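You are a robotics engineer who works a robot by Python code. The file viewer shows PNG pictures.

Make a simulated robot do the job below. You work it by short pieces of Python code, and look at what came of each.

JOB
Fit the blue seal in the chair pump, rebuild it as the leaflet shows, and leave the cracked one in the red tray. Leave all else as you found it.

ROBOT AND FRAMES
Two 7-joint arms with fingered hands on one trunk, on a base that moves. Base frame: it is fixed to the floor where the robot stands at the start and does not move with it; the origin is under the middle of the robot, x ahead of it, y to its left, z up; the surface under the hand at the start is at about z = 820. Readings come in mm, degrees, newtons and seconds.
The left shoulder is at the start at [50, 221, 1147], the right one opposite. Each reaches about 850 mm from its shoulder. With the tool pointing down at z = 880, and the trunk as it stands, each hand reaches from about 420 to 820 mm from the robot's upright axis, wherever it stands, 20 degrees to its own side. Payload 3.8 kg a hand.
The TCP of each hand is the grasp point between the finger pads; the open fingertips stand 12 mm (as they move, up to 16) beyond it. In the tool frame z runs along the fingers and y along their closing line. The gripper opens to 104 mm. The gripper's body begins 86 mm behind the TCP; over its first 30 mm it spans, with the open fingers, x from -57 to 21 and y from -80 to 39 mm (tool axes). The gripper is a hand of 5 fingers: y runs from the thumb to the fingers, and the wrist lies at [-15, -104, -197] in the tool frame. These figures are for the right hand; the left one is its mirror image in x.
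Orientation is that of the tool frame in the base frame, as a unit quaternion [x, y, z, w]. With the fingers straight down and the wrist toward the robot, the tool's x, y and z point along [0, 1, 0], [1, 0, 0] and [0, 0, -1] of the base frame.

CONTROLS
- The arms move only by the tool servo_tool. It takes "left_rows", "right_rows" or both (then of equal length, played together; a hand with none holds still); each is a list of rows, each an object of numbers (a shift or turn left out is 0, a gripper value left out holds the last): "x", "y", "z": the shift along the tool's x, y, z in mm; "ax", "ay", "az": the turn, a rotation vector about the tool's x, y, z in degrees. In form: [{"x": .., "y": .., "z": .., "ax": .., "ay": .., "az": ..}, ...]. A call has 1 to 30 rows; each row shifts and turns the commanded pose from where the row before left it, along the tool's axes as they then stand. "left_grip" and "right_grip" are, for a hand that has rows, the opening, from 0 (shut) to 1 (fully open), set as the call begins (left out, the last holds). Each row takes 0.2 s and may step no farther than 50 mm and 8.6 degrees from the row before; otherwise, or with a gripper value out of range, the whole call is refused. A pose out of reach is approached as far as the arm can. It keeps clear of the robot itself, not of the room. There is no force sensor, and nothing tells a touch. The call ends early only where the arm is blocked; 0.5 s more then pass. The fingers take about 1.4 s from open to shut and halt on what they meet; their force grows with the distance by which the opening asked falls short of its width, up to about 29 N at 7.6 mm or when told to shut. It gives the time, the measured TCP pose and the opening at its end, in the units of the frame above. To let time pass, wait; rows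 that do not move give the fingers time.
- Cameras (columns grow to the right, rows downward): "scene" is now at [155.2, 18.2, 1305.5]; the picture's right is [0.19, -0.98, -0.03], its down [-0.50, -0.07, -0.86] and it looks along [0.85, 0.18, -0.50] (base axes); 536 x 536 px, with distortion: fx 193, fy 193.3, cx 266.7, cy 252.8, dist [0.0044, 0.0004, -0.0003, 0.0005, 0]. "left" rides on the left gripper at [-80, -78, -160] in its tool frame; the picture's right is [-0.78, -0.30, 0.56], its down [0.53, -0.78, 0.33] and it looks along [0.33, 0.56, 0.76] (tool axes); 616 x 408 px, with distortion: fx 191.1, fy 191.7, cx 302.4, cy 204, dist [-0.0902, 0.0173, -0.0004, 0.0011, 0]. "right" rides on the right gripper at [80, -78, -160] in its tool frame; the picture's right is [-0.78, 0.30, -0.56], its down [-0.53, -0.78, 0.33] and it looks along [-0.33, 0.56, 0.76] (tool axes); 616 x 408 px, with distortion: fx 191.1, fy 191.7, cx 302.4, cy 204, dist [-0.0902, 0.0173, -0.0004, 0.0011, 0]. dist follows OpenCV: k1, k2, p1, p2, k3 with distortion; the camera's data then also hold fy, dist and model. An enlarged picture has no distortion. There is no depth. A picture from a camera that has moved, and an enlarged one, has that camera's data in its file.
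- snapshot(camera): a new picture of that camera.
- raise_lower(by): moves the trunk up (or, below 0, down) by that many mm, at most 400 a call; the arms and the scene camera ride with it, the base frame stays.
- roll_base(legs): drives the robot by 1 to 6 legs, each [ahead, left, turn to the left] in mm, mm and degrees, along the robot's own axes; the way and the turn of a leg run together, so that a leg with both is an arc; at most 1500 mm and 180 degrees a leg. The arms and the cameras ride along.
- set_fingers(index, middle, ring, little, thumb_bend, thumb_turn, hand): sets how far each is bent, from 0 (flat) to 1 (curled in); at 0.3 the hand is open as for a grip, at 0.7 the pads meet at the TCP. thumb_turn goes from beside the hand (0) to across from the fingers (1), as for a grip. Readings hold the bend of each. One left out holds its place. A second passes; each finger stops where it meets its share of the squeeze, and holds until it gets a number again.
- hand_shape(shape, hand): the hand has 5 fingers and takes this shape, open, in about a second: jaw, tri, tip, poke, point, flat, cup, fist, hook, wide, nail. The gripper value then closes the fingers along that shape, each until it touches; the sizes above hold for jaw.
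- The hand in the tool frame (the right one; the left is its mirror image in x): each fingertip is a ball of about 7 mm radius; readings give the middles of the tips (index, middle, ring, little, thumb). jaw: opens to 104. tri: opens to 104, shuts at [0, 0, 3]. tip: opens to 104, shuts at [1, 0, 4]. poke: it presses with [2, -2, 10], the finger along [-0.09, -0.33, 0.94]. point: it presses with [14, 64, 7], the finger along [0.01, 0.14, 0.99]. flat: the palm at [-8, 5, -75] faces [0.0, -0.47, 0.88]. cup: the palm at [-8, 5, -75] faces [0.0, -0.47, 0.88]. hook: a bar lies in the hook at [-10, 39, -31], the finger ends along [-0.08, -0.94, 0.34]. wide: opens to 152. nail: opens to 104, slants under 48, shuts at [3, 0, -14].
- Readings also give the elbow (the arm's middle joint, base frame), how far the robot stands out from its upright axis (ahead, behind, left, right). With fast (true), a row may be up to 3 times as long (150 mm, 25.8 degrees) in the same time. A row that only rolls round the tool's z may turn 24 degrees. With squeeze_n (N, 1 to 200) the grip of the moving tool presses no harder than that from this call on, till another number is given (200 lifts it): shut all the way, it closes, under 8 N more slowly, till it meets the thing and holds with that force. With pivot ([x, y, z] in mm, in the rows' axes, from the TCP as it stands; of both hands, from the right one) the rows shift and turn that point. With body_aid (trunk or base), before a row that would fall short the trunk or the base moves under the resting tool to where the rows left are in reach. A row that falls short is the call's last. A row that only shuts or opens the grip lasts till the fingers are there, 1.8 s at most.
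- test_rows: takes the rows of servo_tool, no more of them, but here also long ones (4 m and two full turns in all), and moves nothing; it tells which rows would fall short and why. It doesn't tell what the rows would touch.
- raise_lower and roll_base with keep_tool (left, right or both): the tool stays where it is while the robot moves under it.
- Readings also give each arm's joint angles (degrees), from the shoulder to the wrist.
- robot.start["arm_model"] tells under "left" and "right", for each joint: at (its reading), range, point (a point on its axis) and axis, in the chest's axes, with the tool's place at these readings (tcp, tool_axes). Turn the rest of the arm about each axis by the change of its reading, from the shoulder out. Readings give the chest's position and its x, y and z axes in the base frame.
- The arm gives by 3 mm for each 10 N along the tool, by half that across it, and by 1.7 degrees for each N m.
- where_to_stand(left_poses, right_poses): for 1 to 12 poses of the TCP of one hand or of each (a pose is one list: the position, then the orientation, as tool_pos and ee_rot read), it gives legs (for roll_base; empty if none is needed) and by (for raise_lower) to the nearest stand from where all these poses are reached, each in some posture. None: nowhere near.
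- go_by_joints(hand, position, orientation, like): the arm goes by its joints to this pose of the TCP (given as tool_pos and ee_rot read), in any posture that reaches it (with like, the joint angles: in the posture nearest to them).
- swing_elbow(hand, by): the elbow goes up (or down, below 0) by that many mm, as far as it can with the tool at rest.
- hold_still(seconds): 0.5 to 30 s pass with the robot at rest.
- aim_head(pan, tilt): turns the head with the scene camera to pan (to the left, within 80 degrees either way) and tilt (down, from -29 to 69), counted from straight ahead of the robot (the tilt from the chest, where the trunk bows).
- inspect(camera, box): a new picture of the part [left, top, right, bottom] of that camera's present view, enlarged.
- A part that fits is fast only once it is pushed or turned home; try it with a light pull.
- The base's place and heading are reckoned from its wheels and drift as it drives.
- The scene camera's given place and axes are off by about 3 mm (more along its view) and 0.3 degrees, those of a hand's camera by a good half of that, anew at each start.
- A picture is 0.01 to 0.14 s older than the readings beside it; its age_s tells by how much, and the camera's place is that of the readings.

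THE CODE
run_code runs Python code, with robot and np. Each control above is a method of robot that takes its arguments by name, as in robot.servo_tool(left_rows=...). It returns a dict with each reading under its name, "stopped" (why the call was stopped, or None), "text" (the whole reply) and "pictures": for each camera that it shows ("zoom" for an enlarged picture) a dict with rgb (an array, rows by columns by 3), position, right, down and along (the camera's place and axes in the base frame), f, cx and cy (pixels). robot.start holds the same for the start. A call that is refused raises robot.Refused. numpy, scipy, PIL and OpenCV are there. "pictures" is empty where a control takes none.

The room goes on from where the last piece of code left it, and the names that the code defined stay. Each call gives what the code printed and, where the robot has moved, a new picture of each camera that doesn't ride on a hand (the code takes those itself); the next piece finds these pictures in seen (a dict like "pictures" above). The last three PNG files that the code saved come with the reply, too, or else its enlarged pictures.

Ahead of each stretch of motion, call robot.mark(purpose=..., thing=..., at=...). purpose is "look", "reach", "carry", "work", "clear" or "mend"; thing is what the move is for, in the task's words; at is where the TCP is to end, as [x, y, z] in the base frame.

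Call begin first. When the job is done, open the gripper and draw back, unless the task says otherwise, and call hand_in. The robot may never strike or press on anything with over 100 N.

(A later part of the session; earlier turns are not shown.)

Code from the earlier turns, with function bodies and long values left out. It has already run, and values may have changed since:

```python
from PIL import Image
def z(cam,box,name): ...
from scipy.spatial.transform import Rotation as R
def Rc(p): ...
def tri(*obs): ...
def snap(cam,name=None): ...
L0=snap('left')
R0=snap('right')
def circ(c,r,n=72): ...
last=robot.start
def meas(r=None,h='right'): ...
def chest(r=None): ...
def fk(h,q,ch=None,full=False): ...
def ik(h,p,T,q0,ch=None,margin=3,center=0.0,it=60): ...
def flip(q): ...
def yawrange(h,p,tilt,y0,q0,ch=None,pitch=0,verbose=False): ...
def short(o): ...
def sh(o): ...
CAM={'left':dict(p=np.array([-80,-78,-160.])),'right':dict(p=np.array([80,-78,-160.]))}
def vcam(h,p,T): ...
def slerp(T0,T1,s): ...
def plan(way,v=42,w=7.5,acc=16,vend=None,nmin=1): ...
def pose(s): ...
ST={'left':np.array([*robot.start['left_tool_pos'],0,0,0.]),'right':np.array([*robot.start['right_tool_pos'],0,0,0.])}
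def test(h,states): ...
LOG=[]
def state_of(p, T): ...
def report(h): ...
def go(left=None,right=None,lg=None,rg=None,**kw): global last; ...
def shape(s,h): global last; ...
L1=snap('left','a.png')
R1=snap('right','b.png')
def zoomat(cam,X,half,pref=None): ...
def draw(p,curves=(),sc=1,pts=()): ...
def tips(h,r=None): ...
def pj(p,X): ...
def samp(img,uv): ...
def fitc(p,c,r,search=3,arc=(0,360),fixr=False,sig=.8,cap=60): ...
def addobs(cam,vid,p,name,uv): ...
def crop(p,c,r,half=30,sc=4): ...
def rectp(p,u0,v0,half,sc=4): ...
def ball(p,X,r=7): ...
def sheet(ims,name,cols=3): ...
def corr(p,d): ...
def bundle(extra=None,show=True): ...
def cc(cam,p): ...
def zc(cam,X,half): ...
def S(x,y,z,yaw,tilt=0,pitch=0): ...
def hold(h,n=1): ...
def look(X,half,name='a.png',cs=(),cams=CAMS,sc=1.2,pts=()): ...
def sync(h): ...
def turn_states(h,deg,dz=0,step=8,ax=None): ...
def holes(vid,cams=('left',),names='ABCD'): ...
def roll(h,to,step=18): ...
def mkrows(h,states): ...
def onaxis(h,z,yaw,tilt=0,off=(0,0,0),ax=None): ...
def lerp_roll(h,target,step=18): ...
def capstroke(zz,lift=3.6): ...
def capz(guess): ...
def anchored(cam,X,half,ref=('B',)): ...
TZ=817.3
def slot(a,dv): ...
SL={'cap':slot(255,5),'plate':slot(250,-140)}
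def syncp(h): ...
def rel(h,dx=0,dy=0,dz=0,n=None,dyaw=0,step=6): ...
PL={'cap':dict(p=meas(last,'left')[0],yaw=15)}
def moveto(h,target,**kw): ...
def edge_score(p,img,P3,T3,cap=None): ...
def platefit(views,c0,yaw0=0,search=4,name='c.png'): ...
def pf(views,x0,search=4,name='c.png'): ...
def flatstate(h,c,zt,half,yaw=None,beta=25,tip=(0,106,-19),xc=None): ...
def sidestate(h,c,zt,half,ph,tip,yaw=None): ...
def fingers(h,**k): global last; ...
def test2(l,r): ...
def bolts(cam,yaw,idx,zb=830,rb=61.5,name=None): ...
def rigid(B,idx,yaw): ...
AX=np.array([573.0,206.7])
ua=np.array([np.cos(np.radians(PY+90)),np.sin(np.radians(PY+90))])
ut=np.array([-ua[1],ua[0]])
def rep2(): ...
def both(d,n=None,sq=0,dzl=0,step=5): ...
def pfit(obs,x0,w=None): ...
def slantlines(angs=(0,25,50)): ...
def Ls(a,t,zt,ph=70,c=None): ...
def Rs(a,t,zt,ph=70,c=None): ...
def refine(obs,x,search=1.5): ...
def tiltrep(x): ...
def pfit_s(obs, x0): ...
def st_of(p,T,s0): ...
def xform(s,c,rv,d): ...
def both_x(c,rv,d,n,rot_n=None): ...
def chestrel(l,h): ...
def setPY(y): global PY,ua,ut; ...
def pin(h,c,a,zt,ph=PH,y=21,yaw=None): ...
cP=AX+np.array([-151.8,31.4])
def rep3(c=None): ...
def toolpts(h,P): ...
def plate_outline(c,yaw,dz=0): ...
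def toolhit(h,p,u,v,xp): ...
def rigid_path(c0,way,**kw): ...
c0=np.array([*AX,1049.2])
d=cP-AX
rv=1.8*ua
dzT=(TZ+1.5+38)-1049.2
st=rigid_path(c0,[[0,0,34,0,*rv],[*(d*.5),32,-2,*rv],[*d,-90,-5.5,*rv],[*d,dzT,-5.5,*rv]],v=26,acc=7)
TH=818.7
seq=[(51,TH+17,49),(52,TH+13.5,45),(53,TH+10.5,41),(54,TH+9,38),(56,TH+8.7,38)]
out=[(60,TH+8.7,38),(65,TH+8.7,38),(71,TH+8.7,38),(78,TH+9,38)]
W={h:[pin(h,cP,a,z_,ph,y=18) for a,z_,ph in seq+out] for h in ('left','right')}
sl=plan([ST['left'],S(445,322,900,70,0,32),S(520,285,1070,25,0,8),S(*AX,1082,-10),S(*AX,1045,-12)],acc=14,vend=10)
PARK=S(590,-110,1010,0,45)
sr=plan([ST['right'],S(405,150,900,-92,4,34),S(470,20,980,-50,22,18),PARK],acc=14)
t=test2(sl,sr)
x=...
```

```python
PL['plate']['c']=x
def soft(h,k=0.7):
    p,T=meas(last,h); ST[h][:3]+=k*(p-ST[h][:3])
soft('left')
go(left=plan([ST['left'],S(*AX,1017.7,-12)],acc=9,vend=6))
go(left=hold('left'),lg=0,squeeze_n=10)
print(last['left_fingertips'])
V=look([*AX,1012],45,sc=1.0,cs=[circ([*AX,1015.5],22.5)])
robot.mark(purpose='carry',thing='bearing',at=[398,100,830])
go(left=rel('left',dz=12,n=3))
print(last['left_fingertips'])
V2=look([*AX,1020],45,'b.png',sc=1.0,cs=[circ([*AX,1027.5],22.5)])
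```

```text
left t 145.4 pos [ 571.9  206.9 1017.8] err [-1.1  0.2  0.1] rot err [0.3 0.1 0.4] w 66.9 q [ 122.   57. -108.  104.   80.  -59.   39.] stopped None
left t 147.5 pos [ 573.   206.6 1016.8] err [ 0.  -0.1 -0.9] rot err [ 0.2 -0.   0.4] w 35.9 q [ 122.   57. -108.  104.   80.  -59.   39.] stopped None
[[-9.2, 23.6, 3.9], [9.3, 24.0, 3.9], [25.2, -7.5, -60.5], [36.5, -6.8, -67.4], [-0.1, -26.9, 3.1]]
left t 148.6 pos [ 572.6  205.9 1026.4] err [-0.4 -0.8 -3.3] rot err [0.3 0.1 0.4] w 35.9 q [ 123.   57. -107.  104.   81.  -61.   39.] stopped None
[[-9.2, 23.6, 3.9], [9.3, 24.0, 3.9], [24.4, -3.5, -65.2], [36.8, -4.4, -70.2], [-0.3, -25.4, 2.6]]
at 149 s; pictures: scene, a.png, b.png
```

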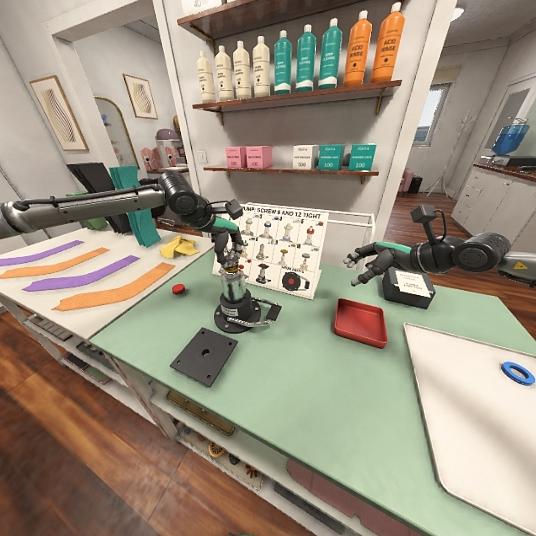

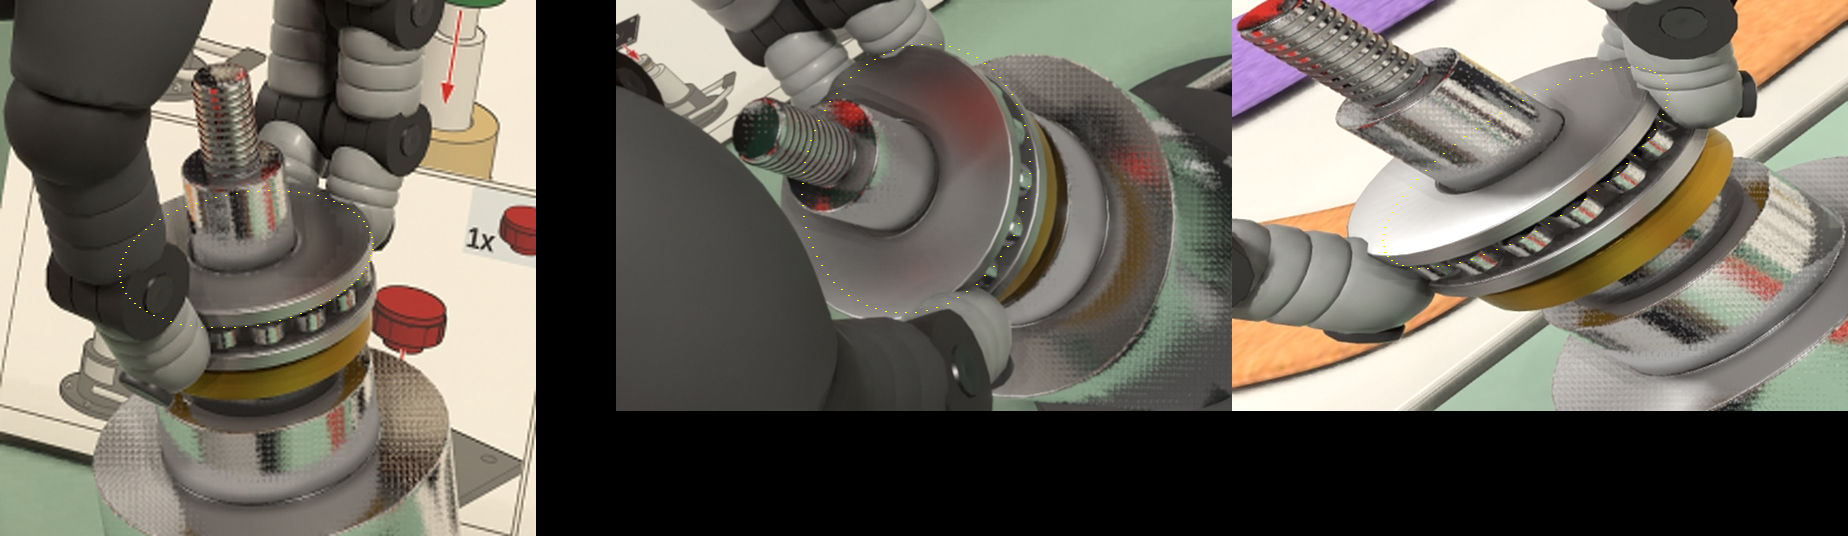

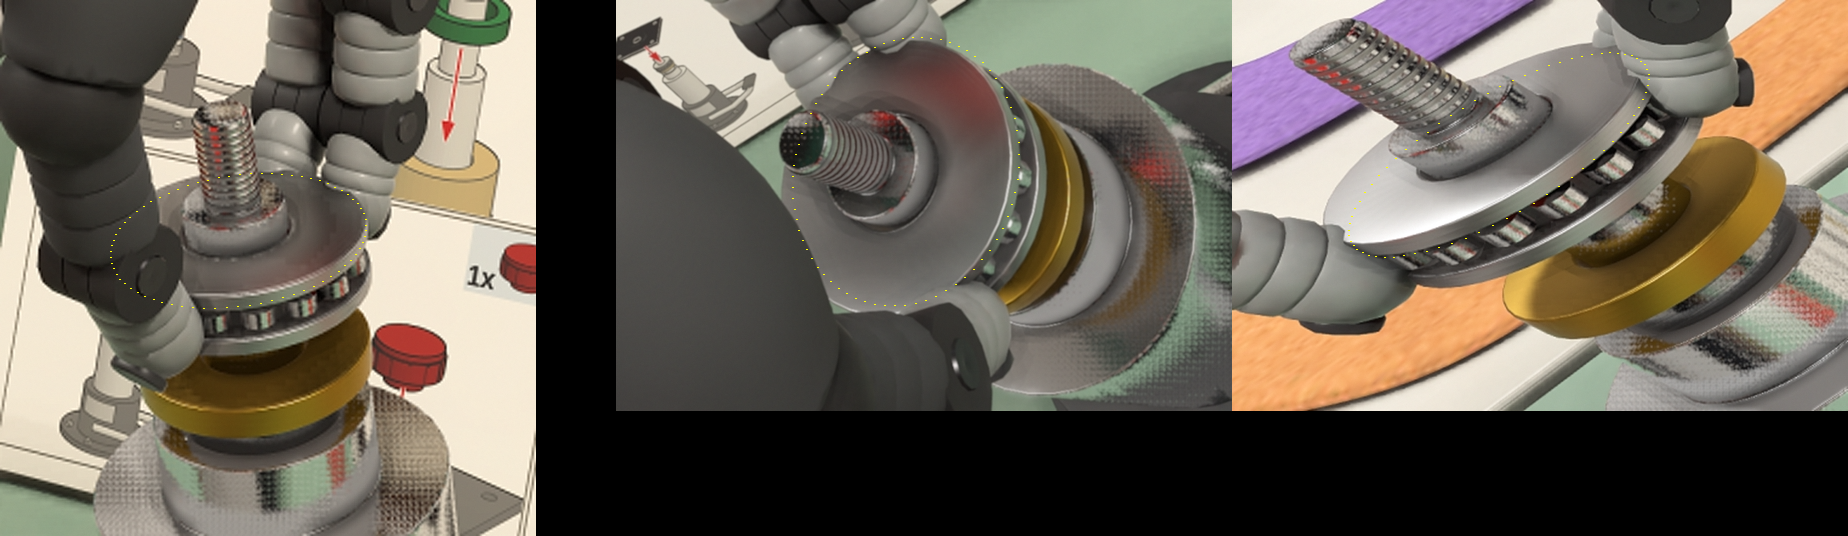

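```python
def slot(a,dv): return AX+a*ua-dv*ut
SL.update(bearing=slot(-150,-130),sleeve=slot(185,55),green=slot(135,-170),nut=slot(135,-80),bush=slot(220,-170),white=slot(220,-80))
print(SL)
c=SL['bearing']
sl=plan([ST['left'],S(*AX,1082,-12),S(*(AX+(c-AX)*.55),1055,-12),S(*c,880,-12),S(*c,831,-12)],acc=12,vend=7)
robot.mark(purpose='carry',thing='bearing',at=[*c,831])
t=test('left',sl);print(len(sl),t)
go(left=sl)
print(last['left_fingertips'])
V=look([*c,825],45,sc=1.0,cs=[circ([*c,828.7],22.5),circ([*c,817.7],22.5)])
```

```text
{'cap': array([637. , 452.8]), 'plate': array([494.5, 480.3]), 'bearing': array([415.3,  86.2]), 'sleeve': array([664.4, 376.7]), 'green': array([433.9, 373.4]), 'nut': array([522. , 355.1]), 'bush': array([451.1, 456.6]), 'white': array([539.3, 438.4])}
14 every row is in reach
left t 151.8 pos [416.4  85.4 831.5] err [ 1.1 -0.8  0.5] rot err [ 0.2 -0.3  0.4] w 35.3 q [ 105.   48. -121.  132.   35.  -64.   92.] stopped None
[[-9.2, 23.2, 4.0], [7.6, 23.1, 4.7], [24.4, -3.5, -65.2], [36.8, -4.4, -70.2], [-0.5, -27.4, 2.8]]
at 152 s; pictures: scene, a.png
```

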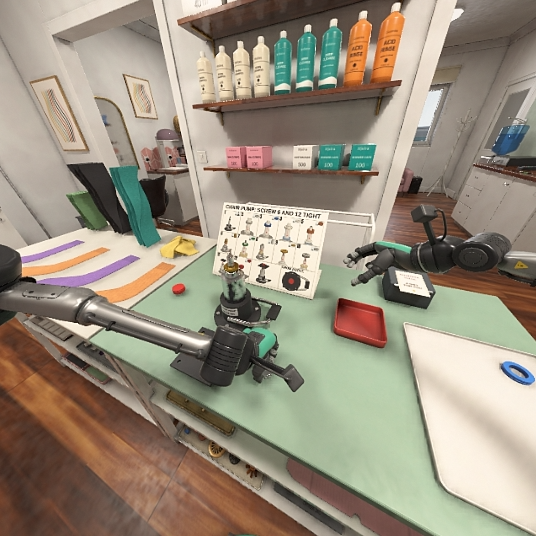

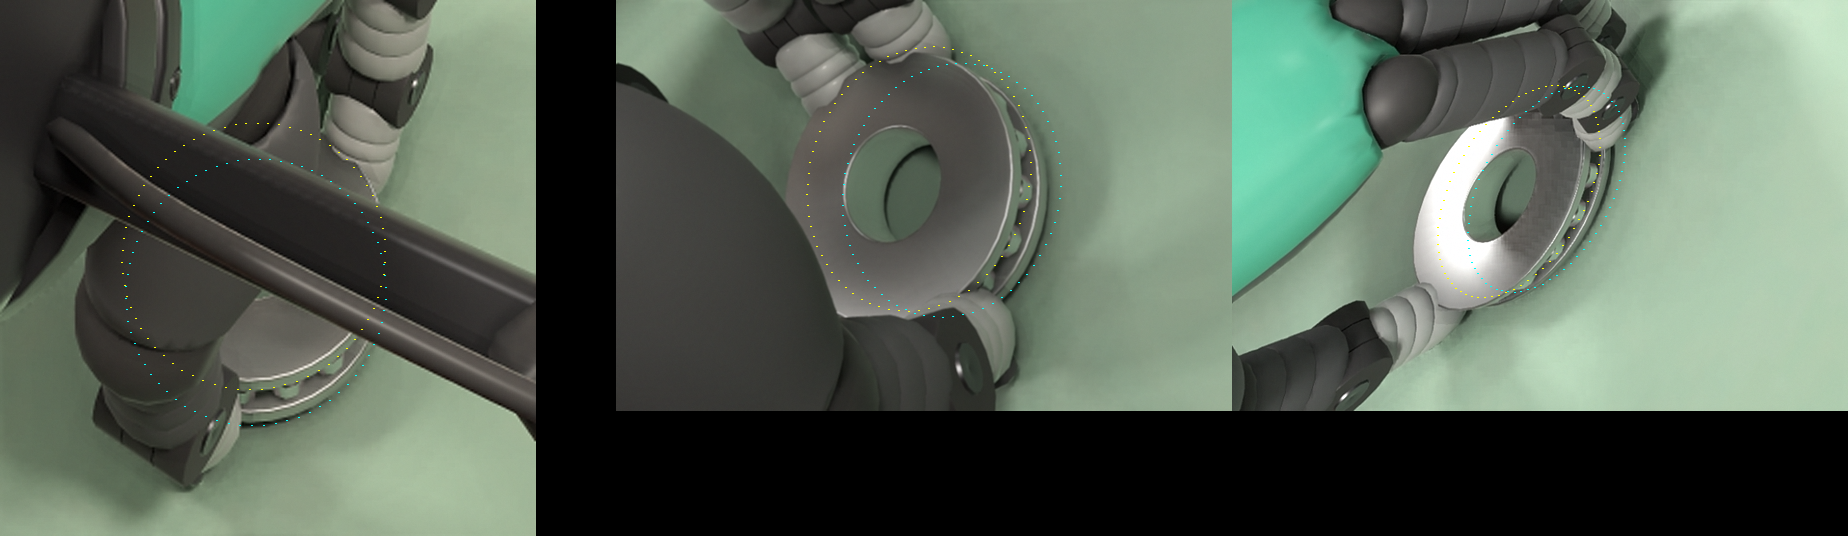

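```python
def inhand(r,ztool,search=4,arc=(0,360),cam='left',half=45,xy=(0,0),name=None):
    """centre of a level circle of radius r, whose height is ztool above the TCP, as an offset from the TCP (base axes)"""
    p,T=meas(last,cam);v=zc(cam,p,half)
    c,rr,s=fitc(v,p+[xy[0],xy[1],ztool],r,search=search,arc=arc)
    if name: draw(v,[circ(c,rr)],1.5).save(name)
    return c-p,round(rr,2),round(s,1)
print(inhand(9.5,0.5),inhand(22.5,0.5))
go(left=rel('left',dz=-3,n=1))
PL['bearing']=dict(p=meas(last,'left')[0],s=ST['left'].copy())
robot.mark(purpose='clear',thing='bearing',at=[*c,880])
go(left=hold('left'),lg=0.62)
robot.mark(purpose='reach',thing='brass washer',at=[*AX,1007])
sl=plan([ST['left'],S(*c,880,-12),S(*(AX+(c-AX)*.55),1060,-12),S(*AX,1085,-12),S(*AX,1030,-12)],acc=14,vend=9)
go(left=sl)
V=look([*AX,1005],45,sc=1.0,cs=[circ([*AX,1004.5],21.5),circ([*AX,999.5],21.5),circ([*AX,1035],9)])
V2=look([*c,825],40,'b.png',sc=1.0,cams=['scene','right'])
for k in V2: print(k,fitc(V2[k],[*c,828.7],22.5,search=5),fitc(V2[k],[*c,828.7],9.5,search=5))
```

```text
(array([-1.8,  3.5,  0.5]), np.float64(9.6), np.float64(5.1)) (array([-1.5,  3.4,  0.5]), np.float64(22.51), np.float64(5.0))
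left t 152.2 pos [416.4  85.4 831.4] err [ 1.1 -0.8  3.4] rot err [ 0.1 -0.3  0.4] w 35.5 q [ 105.   48. -121.  132.   35.  -64.   92.] stopped None
left t 153.9 pos [415.4  85.2 831.3] err [ 0.1 -1.   3.3] rot err [ 0.1 -0.1  0.4] w 68.9 q [ 105.   48. -121.  132.   35.  -63.   92.] stopped None
left t 157.0 pos [ 573.6  205.6 1029.6] err [ 0.6 -1.1 -0.4] rot err [0.3 0.1 0.4] w 64.2 q [ 124.   57. -108.  104.   82.  -61.   38.] stopped None
scene (array([416.8,  86.7, 828.7]), np.float64(22.962511917054034), np.float64(6.878050713243849)) (array([417.1,  86.7, 828.7]), np.float64(9.877629396906025), np.float64(6.502278293825797))
right (array([414.5,  86.8, 828.7]), np.float64(22.948258913982798), np.float64(8.254678635432334)) (array([414.7,  86.8, 828.7]), np.float64(9.83215875542848), np.float64(10.935437813606562))
at 157 s; pictures: scene, a.png, b.png
```

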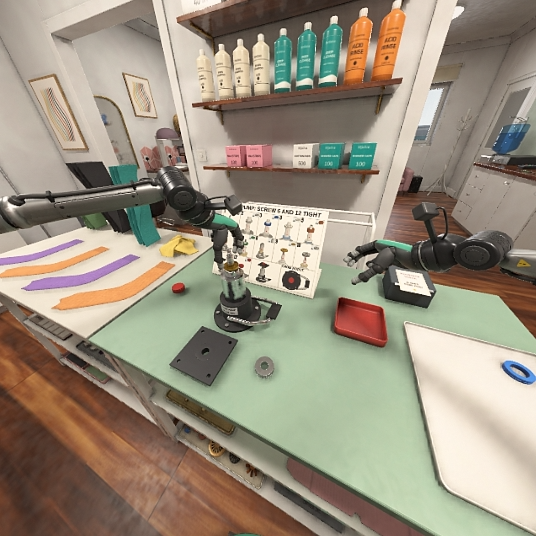

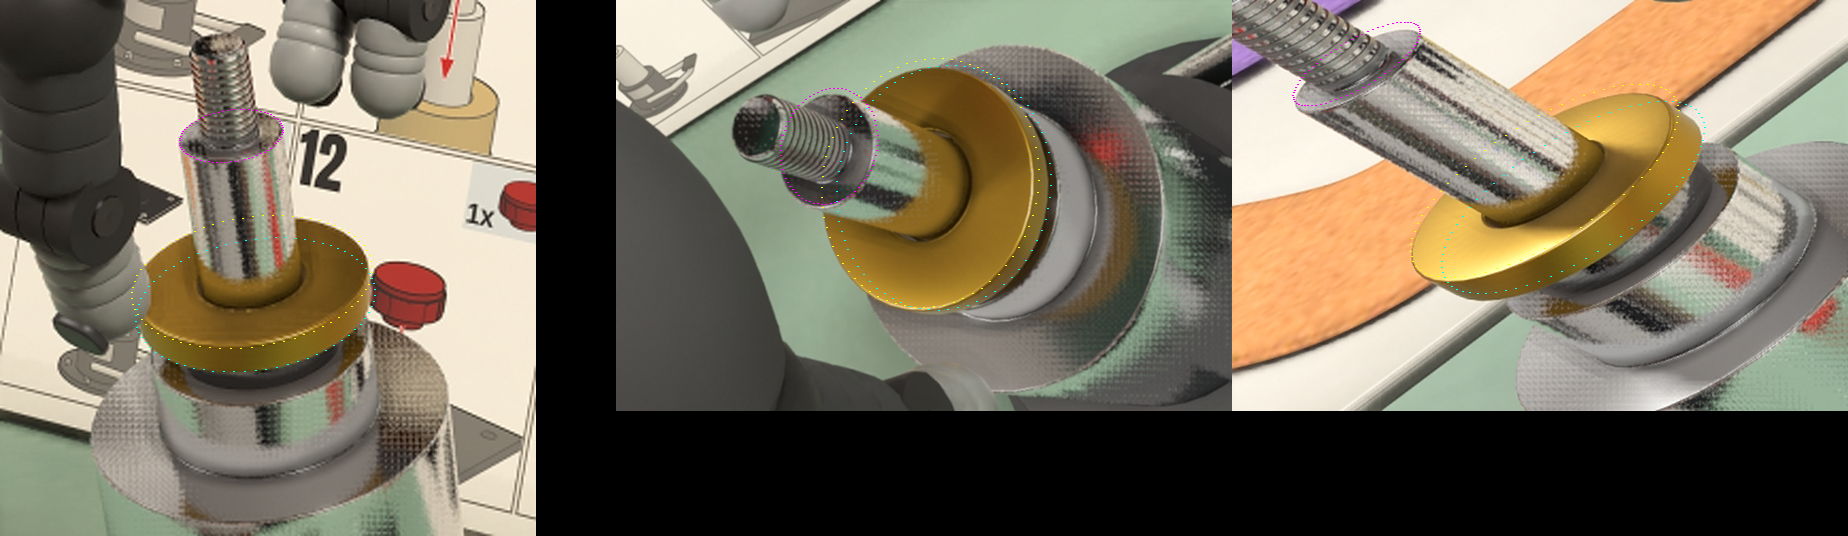

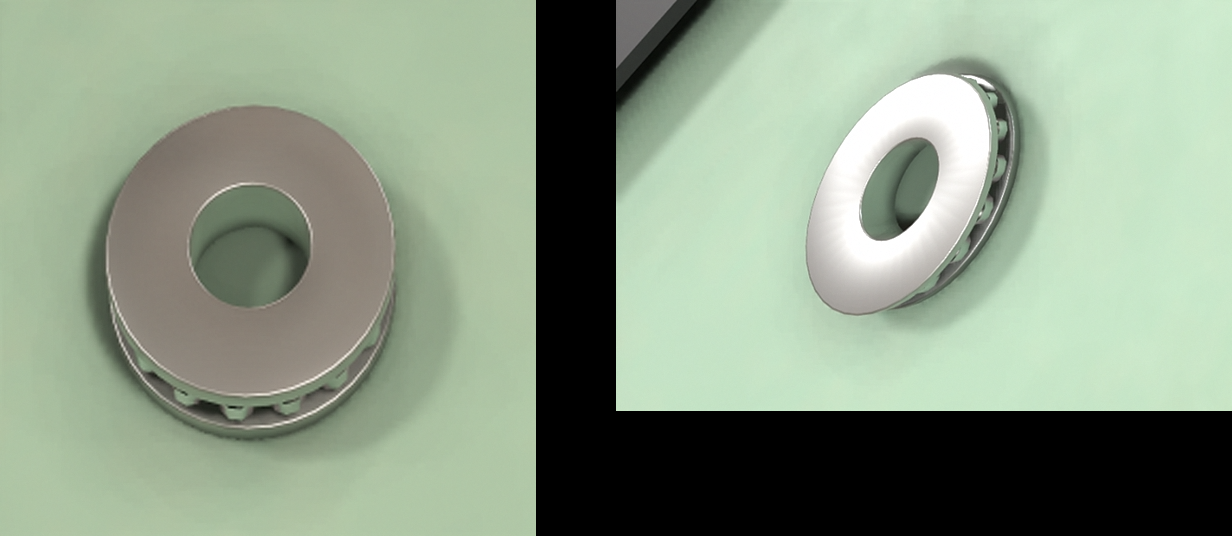

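```python
PL['bearing']['c']=np.array([416.0,86.7])
def mount(h,p,r=None):
    P,T=meas(r or last,h);return T.T@(p['position']-P),R.from_matrix((Rc(p)@T)@CAM[h]['R'].T).as_rotvec(degrees=True)
np.set_printoptions(precision=2)
for k in range(2):
    for h in ('left','right'): print(h,mount(h,snap(h)))
print('L1',mount('left',L1,LOG[0]),'R1',mount('right',R1,LOG[0]))
print('L0',mount('left',L0,robot.start),'R0',mount('right',R0,robot.start))
r=robot.snapshot(camera='left');print(r.keys())
for k in V: print(k,fitc(V[k],[*AX,1004.5],21,search=3),fitc(V[k],[*AX,1035.2],9,search=3))
np.set_printoptions(precision=1)
```

```text
left (array([ -79.4 ,  -79.41, -161.08]), array([ 0.01, -0.11, -0.03]))
right (array([  78.95,  -79.24, -160.19]), array([ 0.04, -0.13, -0.07]))
left (array([ -79.4 ,  -79.41, -161.08]), array([ 0.01, -0.11, -0.03]))
right (array([  78.95,  -79.24, -160.19]), array([ 0.04, -0.13, -0.07]))
L1 (array([ -81.79,  -77.52, -158.8 ]), array([-0.03,  0.05, -0.03])) R1 (array([  78.4 ,  -76.25, -158.77]), array([ 0.07, -0.1 , -0.16]))
L0 (array([ -80. ,  -79.2, -161.2]), array([-0.,  0., -0.])) R0 (array([  79.8,  -77.6, -159.3]), array([ 0., -0.,  0.]))
dict_keys(['stopped', 'text', 'taken', 'pictures'])
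scene (array([ 573.  ,  206.79, 1004.5 ]), np.float64(20.957858876592333), np.float64(6.985171415143187)) (array([ 572.44,  206.51, 1035.2 ]), np.float64(8.987696572204467), np.float64(7.137933378396164))
left (array([ 572.48,  207.81, 1004.5 ]), np.float64(20.803116425371435), np.float64(7.1246454940718635)) (array([ 572.71,  207.39, 1035.2 ]), np.float64(8.644703437550668), np.float64(7.437025884274548))
right (array([ 571.81,  205.17, 1004.5 ]), np.float64(20.80577047047264), np.float64(6.872359687522357)) (array([ 571.82,  204.03, 1035.2 ]), np.float64(8.829925655380437), np.float64(7.18958025313035))
at 157 s; pictures: none, as the robot has not moved
```

```python
ZO=2.5
ST['left'][:3]+=[0.3,-0.4,0]
go(left=plan([ST['left'],S(*AX,1011.8,-12)],acc=8,vend=6))
go(left=hold('left'),lg=0,squeeze_n=8)
print(last['left_fingertips'])
V=look([*AX,1005],40,sc=1.0)
robot.mark(purpose='carry',thing='brass washer',at=[*slot(-230,-130),831])
go(left=rel('left',dz=14,n=3))
print(last['left_fingertips'])
V2=look([*AX,1018],40,'b.png',sc=1.0,cs=[circ([*AX,1018.5],21)])
```

```text
left t 158.1 pos [ 572.9  206.6 1010.3] err [-0.1 -0.1 -1.5] rot err [0.3 0.1 0.4] w 64.2 q [ 122.   58. -109.  104.   80.  -59.   40.] stopped None
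left t 160.2 pos [ 573.6  207.2 1011. ] err [ 0.6  0.5 -0.8] rot err [0.3 0.1 0.4] w 34.6 q [ 122.   58. -109.  104.   80.  -59.   40.] stopped None
[[-9.0, 24.3, 3.1], [8.6, 24.1, 5.0], [23.6, -6.8, -60.0], [36.9, -7.2, -67.5], [-0.4, -23.5, 2.5]]
left t 161.3 pos [ 573.5  205.9 1025.4] err [ 0.5 -0.8 -0.4] rot err [0.3 0.1 0.4] w 22.1 q [ 123.   57. -108.  104.   82.  -60.   39.] stopped None
[[-9.5, 17.9, 3.5], [9.3, 17.2, 3.3], [25.1, -6.9, -59.8], [36.3, -7.5, -65.6], [-1.3, -16.8, 3.3]]
at 162 s; pictures: scene, a.png, b.png
```

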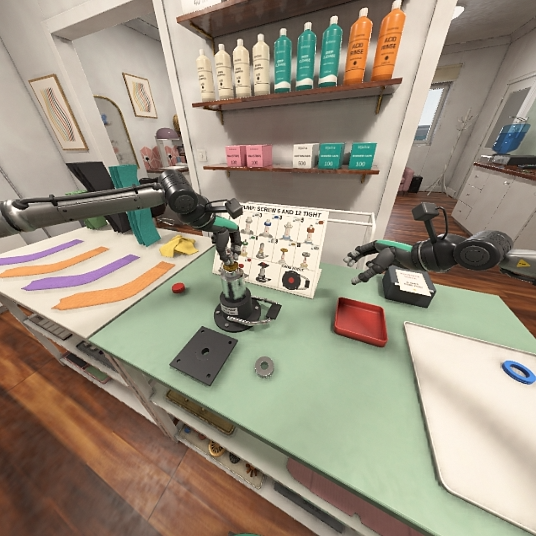

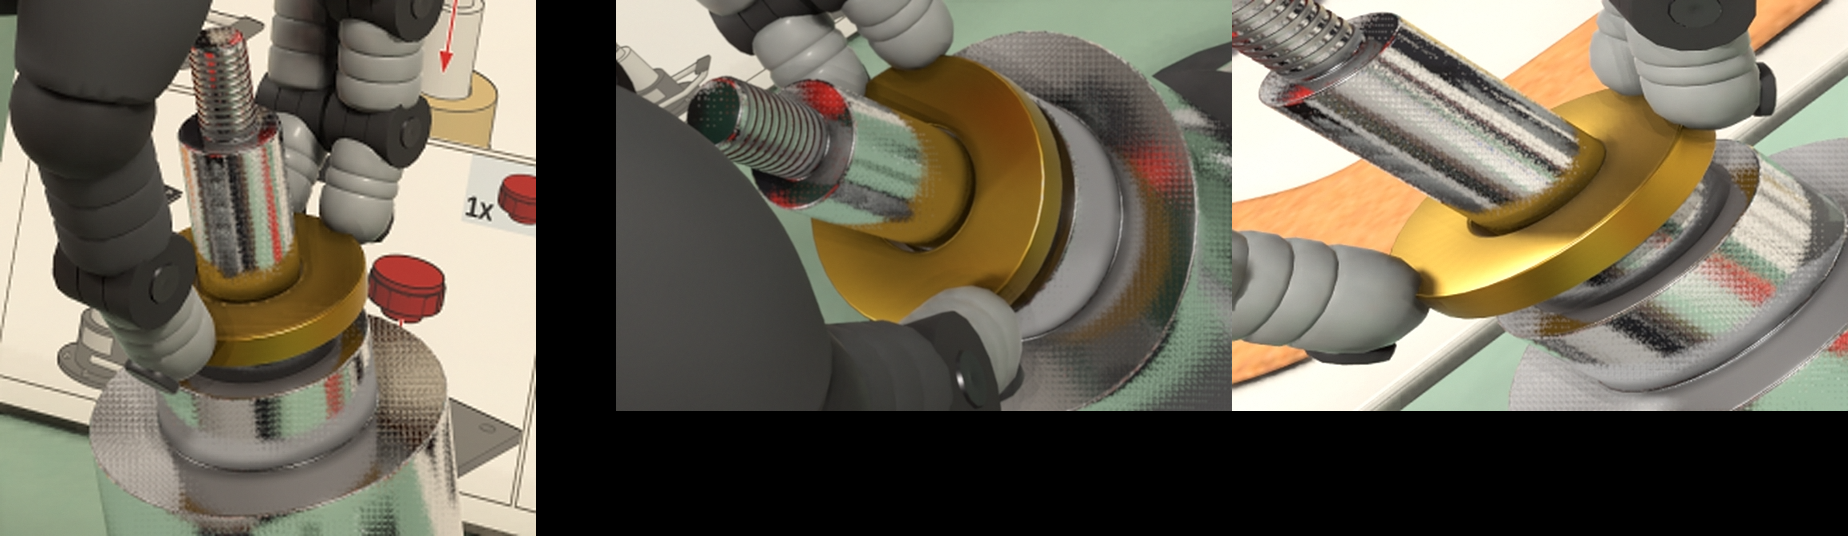

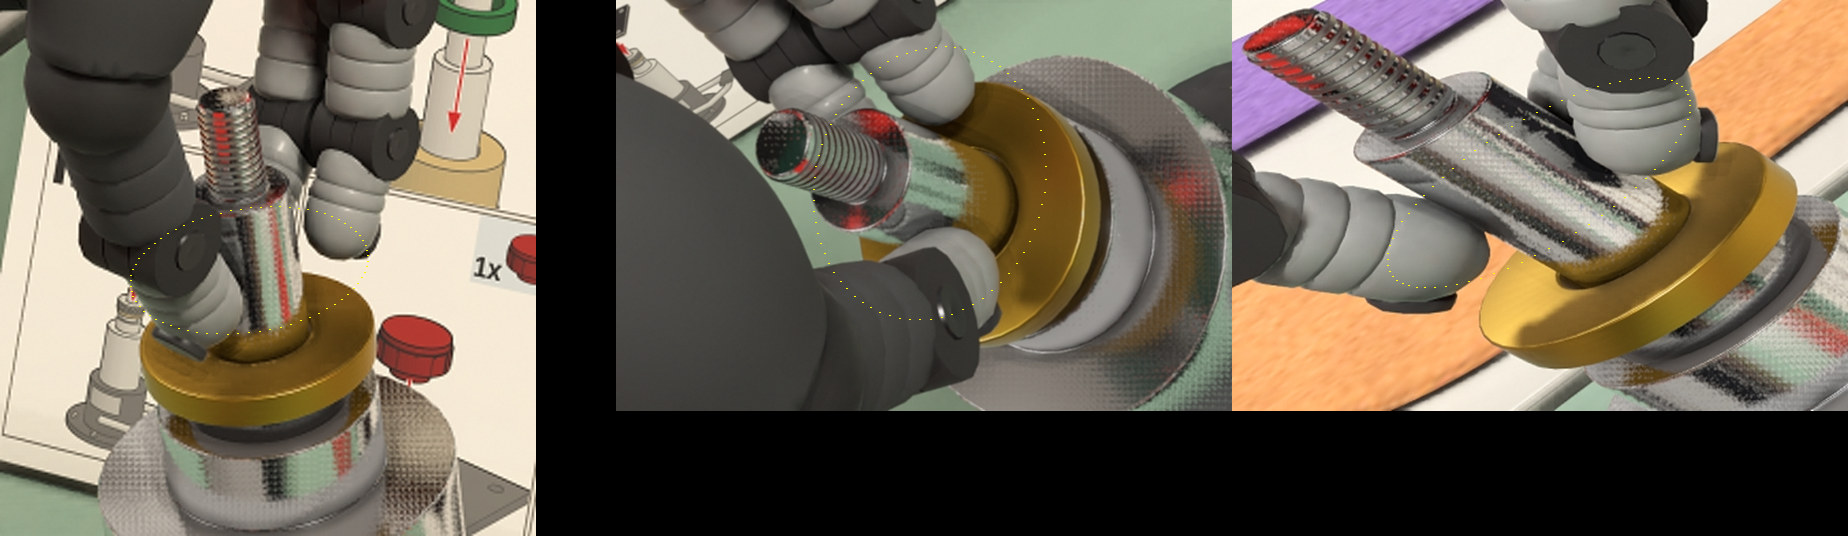

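```python
def anchor(p,zs=((1035.2,9),),search=3):
    """shift the camera so that the spindle shoulder lies on the axis"""
    d=np.mean([fitc(p,[*AX,z_],r,search=search,fixr=True)[0]-[*AX,z_] for z_,r in zs],0)
    q=dict(p);q['position']=p['position']-d;return q,d
W_={k:anchor(V2[k],((1004.5,21),))[0] for k in V2}
print([anchor(V2[k],((1004.5,21),))[1] for k in V2])
print('index',tri((W_['scene'],343,222),(W_['left'],313,83),(W_['right'],397,130)))
print('thumb',tri((W_['scene'],203,298),(W_['left'],340,272),(W_['right'],208,252)))
print(tips('left'))
sheet([draw(W_[k],[ball(W_[k],X-[0,0,2.5]) for X in tips('left')[[0,1,4]]],1.1) for k in W_],'a.png')
```

```text
[array([-0.2,  0.2,  0. ]), array([-1.5,  1.5,  0. ]), array([-1.7, -0.6,  0. ])]
index (array([ 584.3,  193.4, 1022.2]), array([1.2, 1.2, 0.3]))
thumb (array([ 559.5,  208.8, 1019.3]), array([1.4, 0.9, 0.7]))
[[ 589.1  193.  1021.8]
 [ 592.2  211.6 1022.1]
 [ 571.8  231.6 1085.3]
 [ 573.5  242.7 1091.2]
 [ 556.8  208.  1022.1]]
at 162 s; pictures: none, as the robot has not moved
```

```python
robot.mark(purpose='mend',thing='brass washer',at=[*AX,1007])
go(left=hold('left'),lg=0.6)
go(left=plan([ST['left'],S(*AX,1007.6,-12,0,3)],acc=8,vend=6))
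go(left=hold('left'),lg=0,squeeze_n=8)
print(last['left_fingertips'])
V=look([*AX,1005],40,sc=1.0)
robot.mark(purpose='carry',thing='brass washer',at=[636,458,850])
go(left=rel('left',dz=14,n=3))
print(last['left_fingertips'])
V2=look([*AX,1018],40,'b.png',sc=1.0,cs=[circ([*AX,1018.5],21)])
```

```text
left t 162.8 pos [ 573.6  205.9 1025.5] err [ 0.6 -0.8 -0.3] rot err [0.3 0.1 0.4] w 61.7 q [ 123.   57. -108.  104.   82.  -60.   39.] stopped None
left t 164.1 pos [ 571.9  205.9 1008.3] err [-1.1 -0.8  0.7] rot err [ 0.3 -0.   0.3] w 61.7 q [ 121.   56. -109.  102.   82.  -60.   38.] stopped None
left t 166.0 pos [ 574.   205.7 1008.3] err [ 1.  -1.   0.7] rot err [ 0.1 -0.2  0.6] w 32.5 q [ 121.   55. -109.  102.   82.  -60.   38.] stopped None
[[-8.9, 24.1, 4.6], [8.9, 24.6, 4.3], [25.4, -6.8, -59.8], [36.8, -7.9, -65.5], [0.0, -25.1, 2.6]]
left t 167.1 pos [ 573.9  207.8 1020.3] err [ 0.9  1.1 -1.3] rot err [0.1 0.  0.6] w 33.1 q [ 122.   55. -108.  101.   84.  -62.   37.] stopped None
[[-9.0, 23.9, 4.9], [8.9, 24.6, 4.3], [24.6, -4.0, -65.6], [38.0, -5.3, -71.3], [0.0, -25.1, 2.6]]
at 167 s; pictures: scene, a.png, b.png
```

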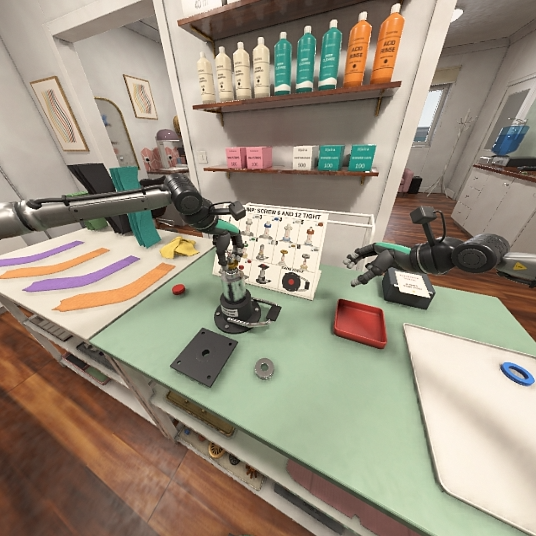

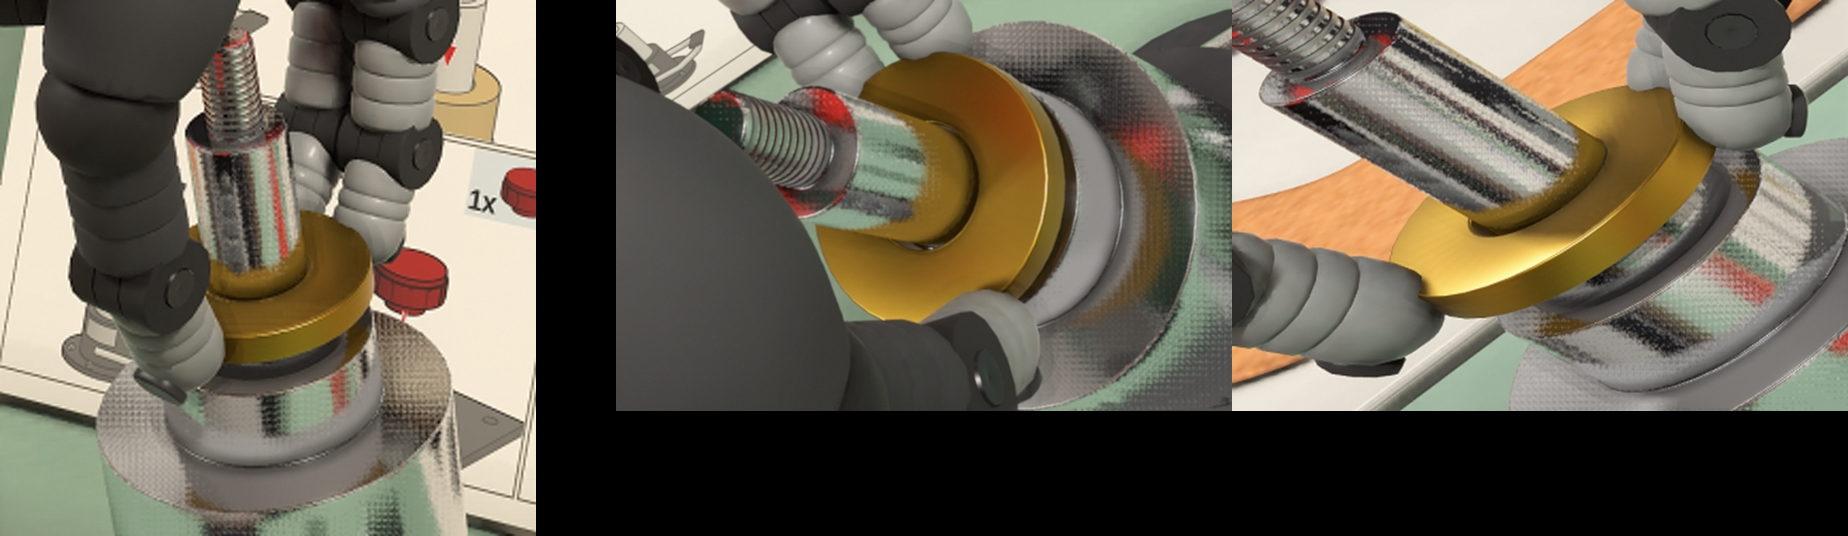

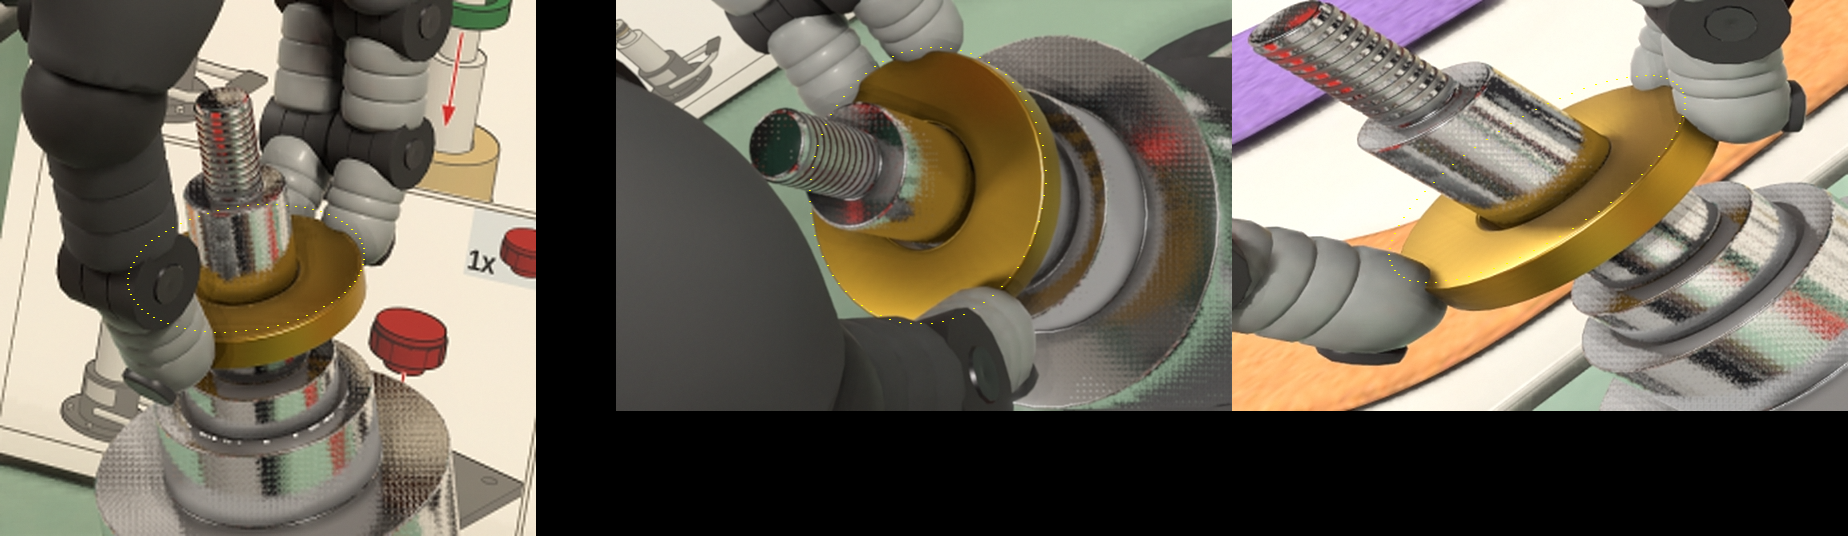

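```python
c=np.array([636.2,457.9])
sl=plan([ST['left'],S(*AX,1080,-12,0,3),S(*(AX+(c-AX)*.5),1055,0,0,3),S(*c,905,15,0,3),S(*c,856,15,0,3)],acc=12,vend=7)
print(len(sl),test('left',sl))
go(left=sl)
V=look([*c,846],40,sc=1.0,cs=[circ([*c,841.5],21),circ([*c,852.7],21),circ([*c,826.5],22.5)])
```

```text
15 every row is in reach
left t 170.5 pos [636.4 459.7 856.3] err [0.2 1.8 0.3] rot err [0.2 0.  0.5] w 0.0 q [ 103.   58. -114.   67.   82.  -42.   32.] stopped None
at 170 s; pictures: scene, a.png
```

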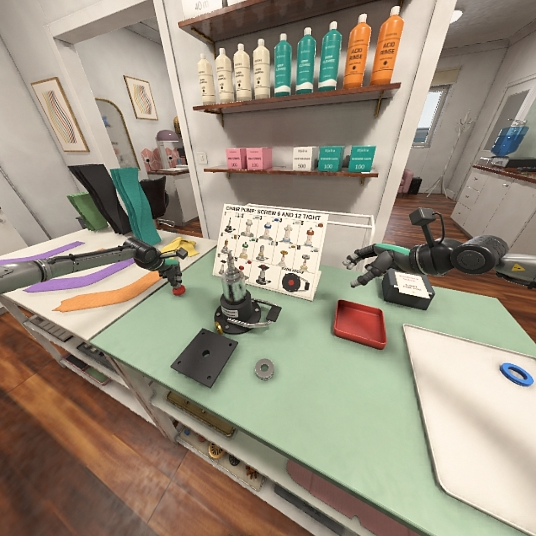

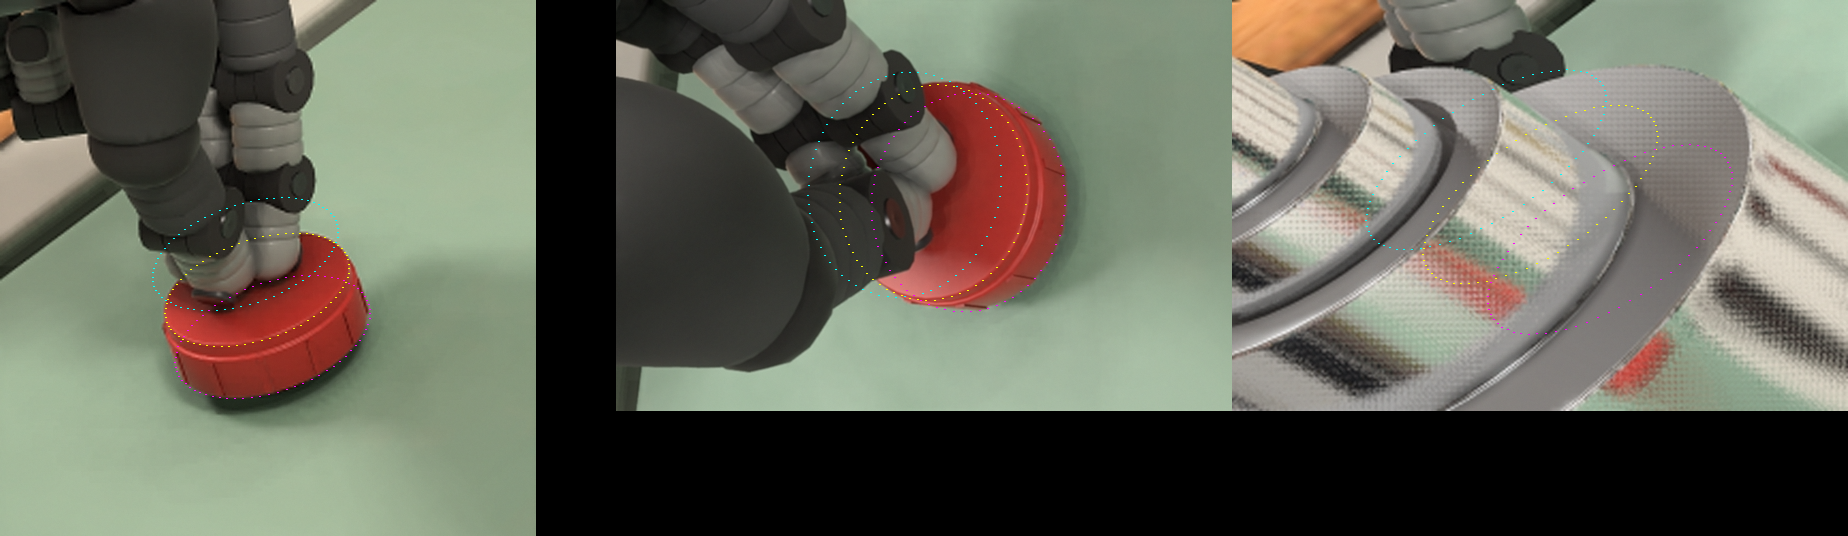

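```python
v1=cc('scene',z('scene',[195,305,245,355],'a.png'))
v2=zc('right',[510,270,830],90);Image.fromarray(v2['rgb']).save('b.png')
snap('left','c.png');
```

```text
at 170 s; pictures: a.png, b.png, c.png
```

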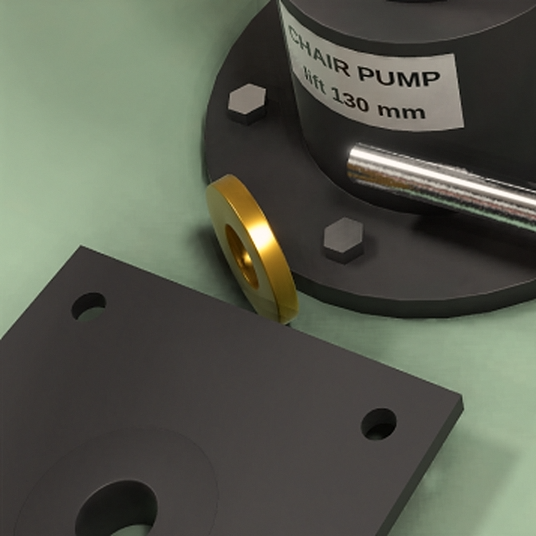

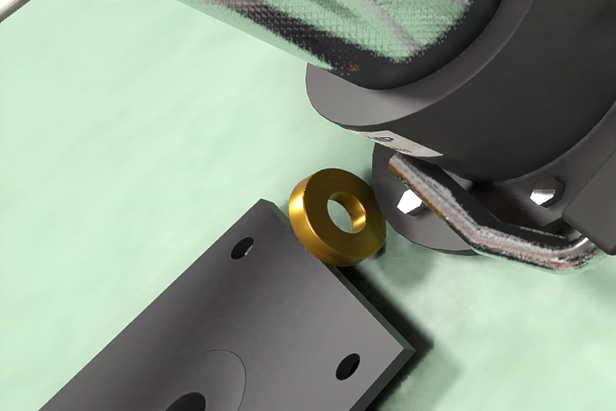

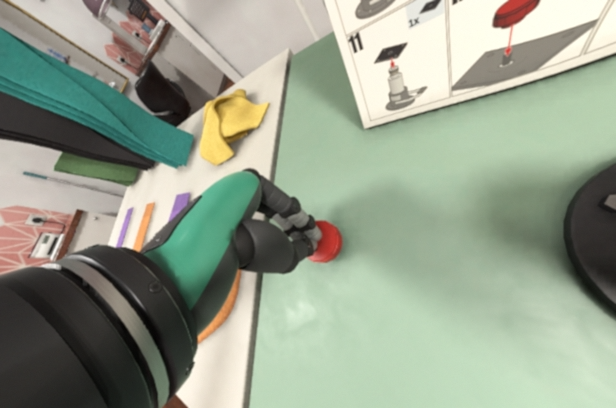

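```python
def ring3(c,n,r,k=72):
    n=np.array(n,float);n/=np.linalg.norm(n);a=np.cross(n,[0,0,1.] if abs(n[2])<.9 else [1,0,0.]);a/=np.linalg.norm(a);b=np.cross(n,a)
    t=np.linspace(0,2*np.pi,k,endpoint=False);return np.array(c)+r*(np.outer(np.cos(t),a)+np.outer(np.sin(t),b))
def nrm(az,el): return np.array([np.cos(np.radians(el))*np.cos(np.radians(az)),np.cos(np.radians(el))*np.sin(np.radians(az)),np.sin(np.radians(el))])
v1=zc('scene',[495,240,838],32);v2=zc('right',[495,240,838],32)
sheet([draw(v1,[],1.5),draw(v2,[],1.5)],'a.png',2)
```

```text
at 170 s; pictures: a.png
```

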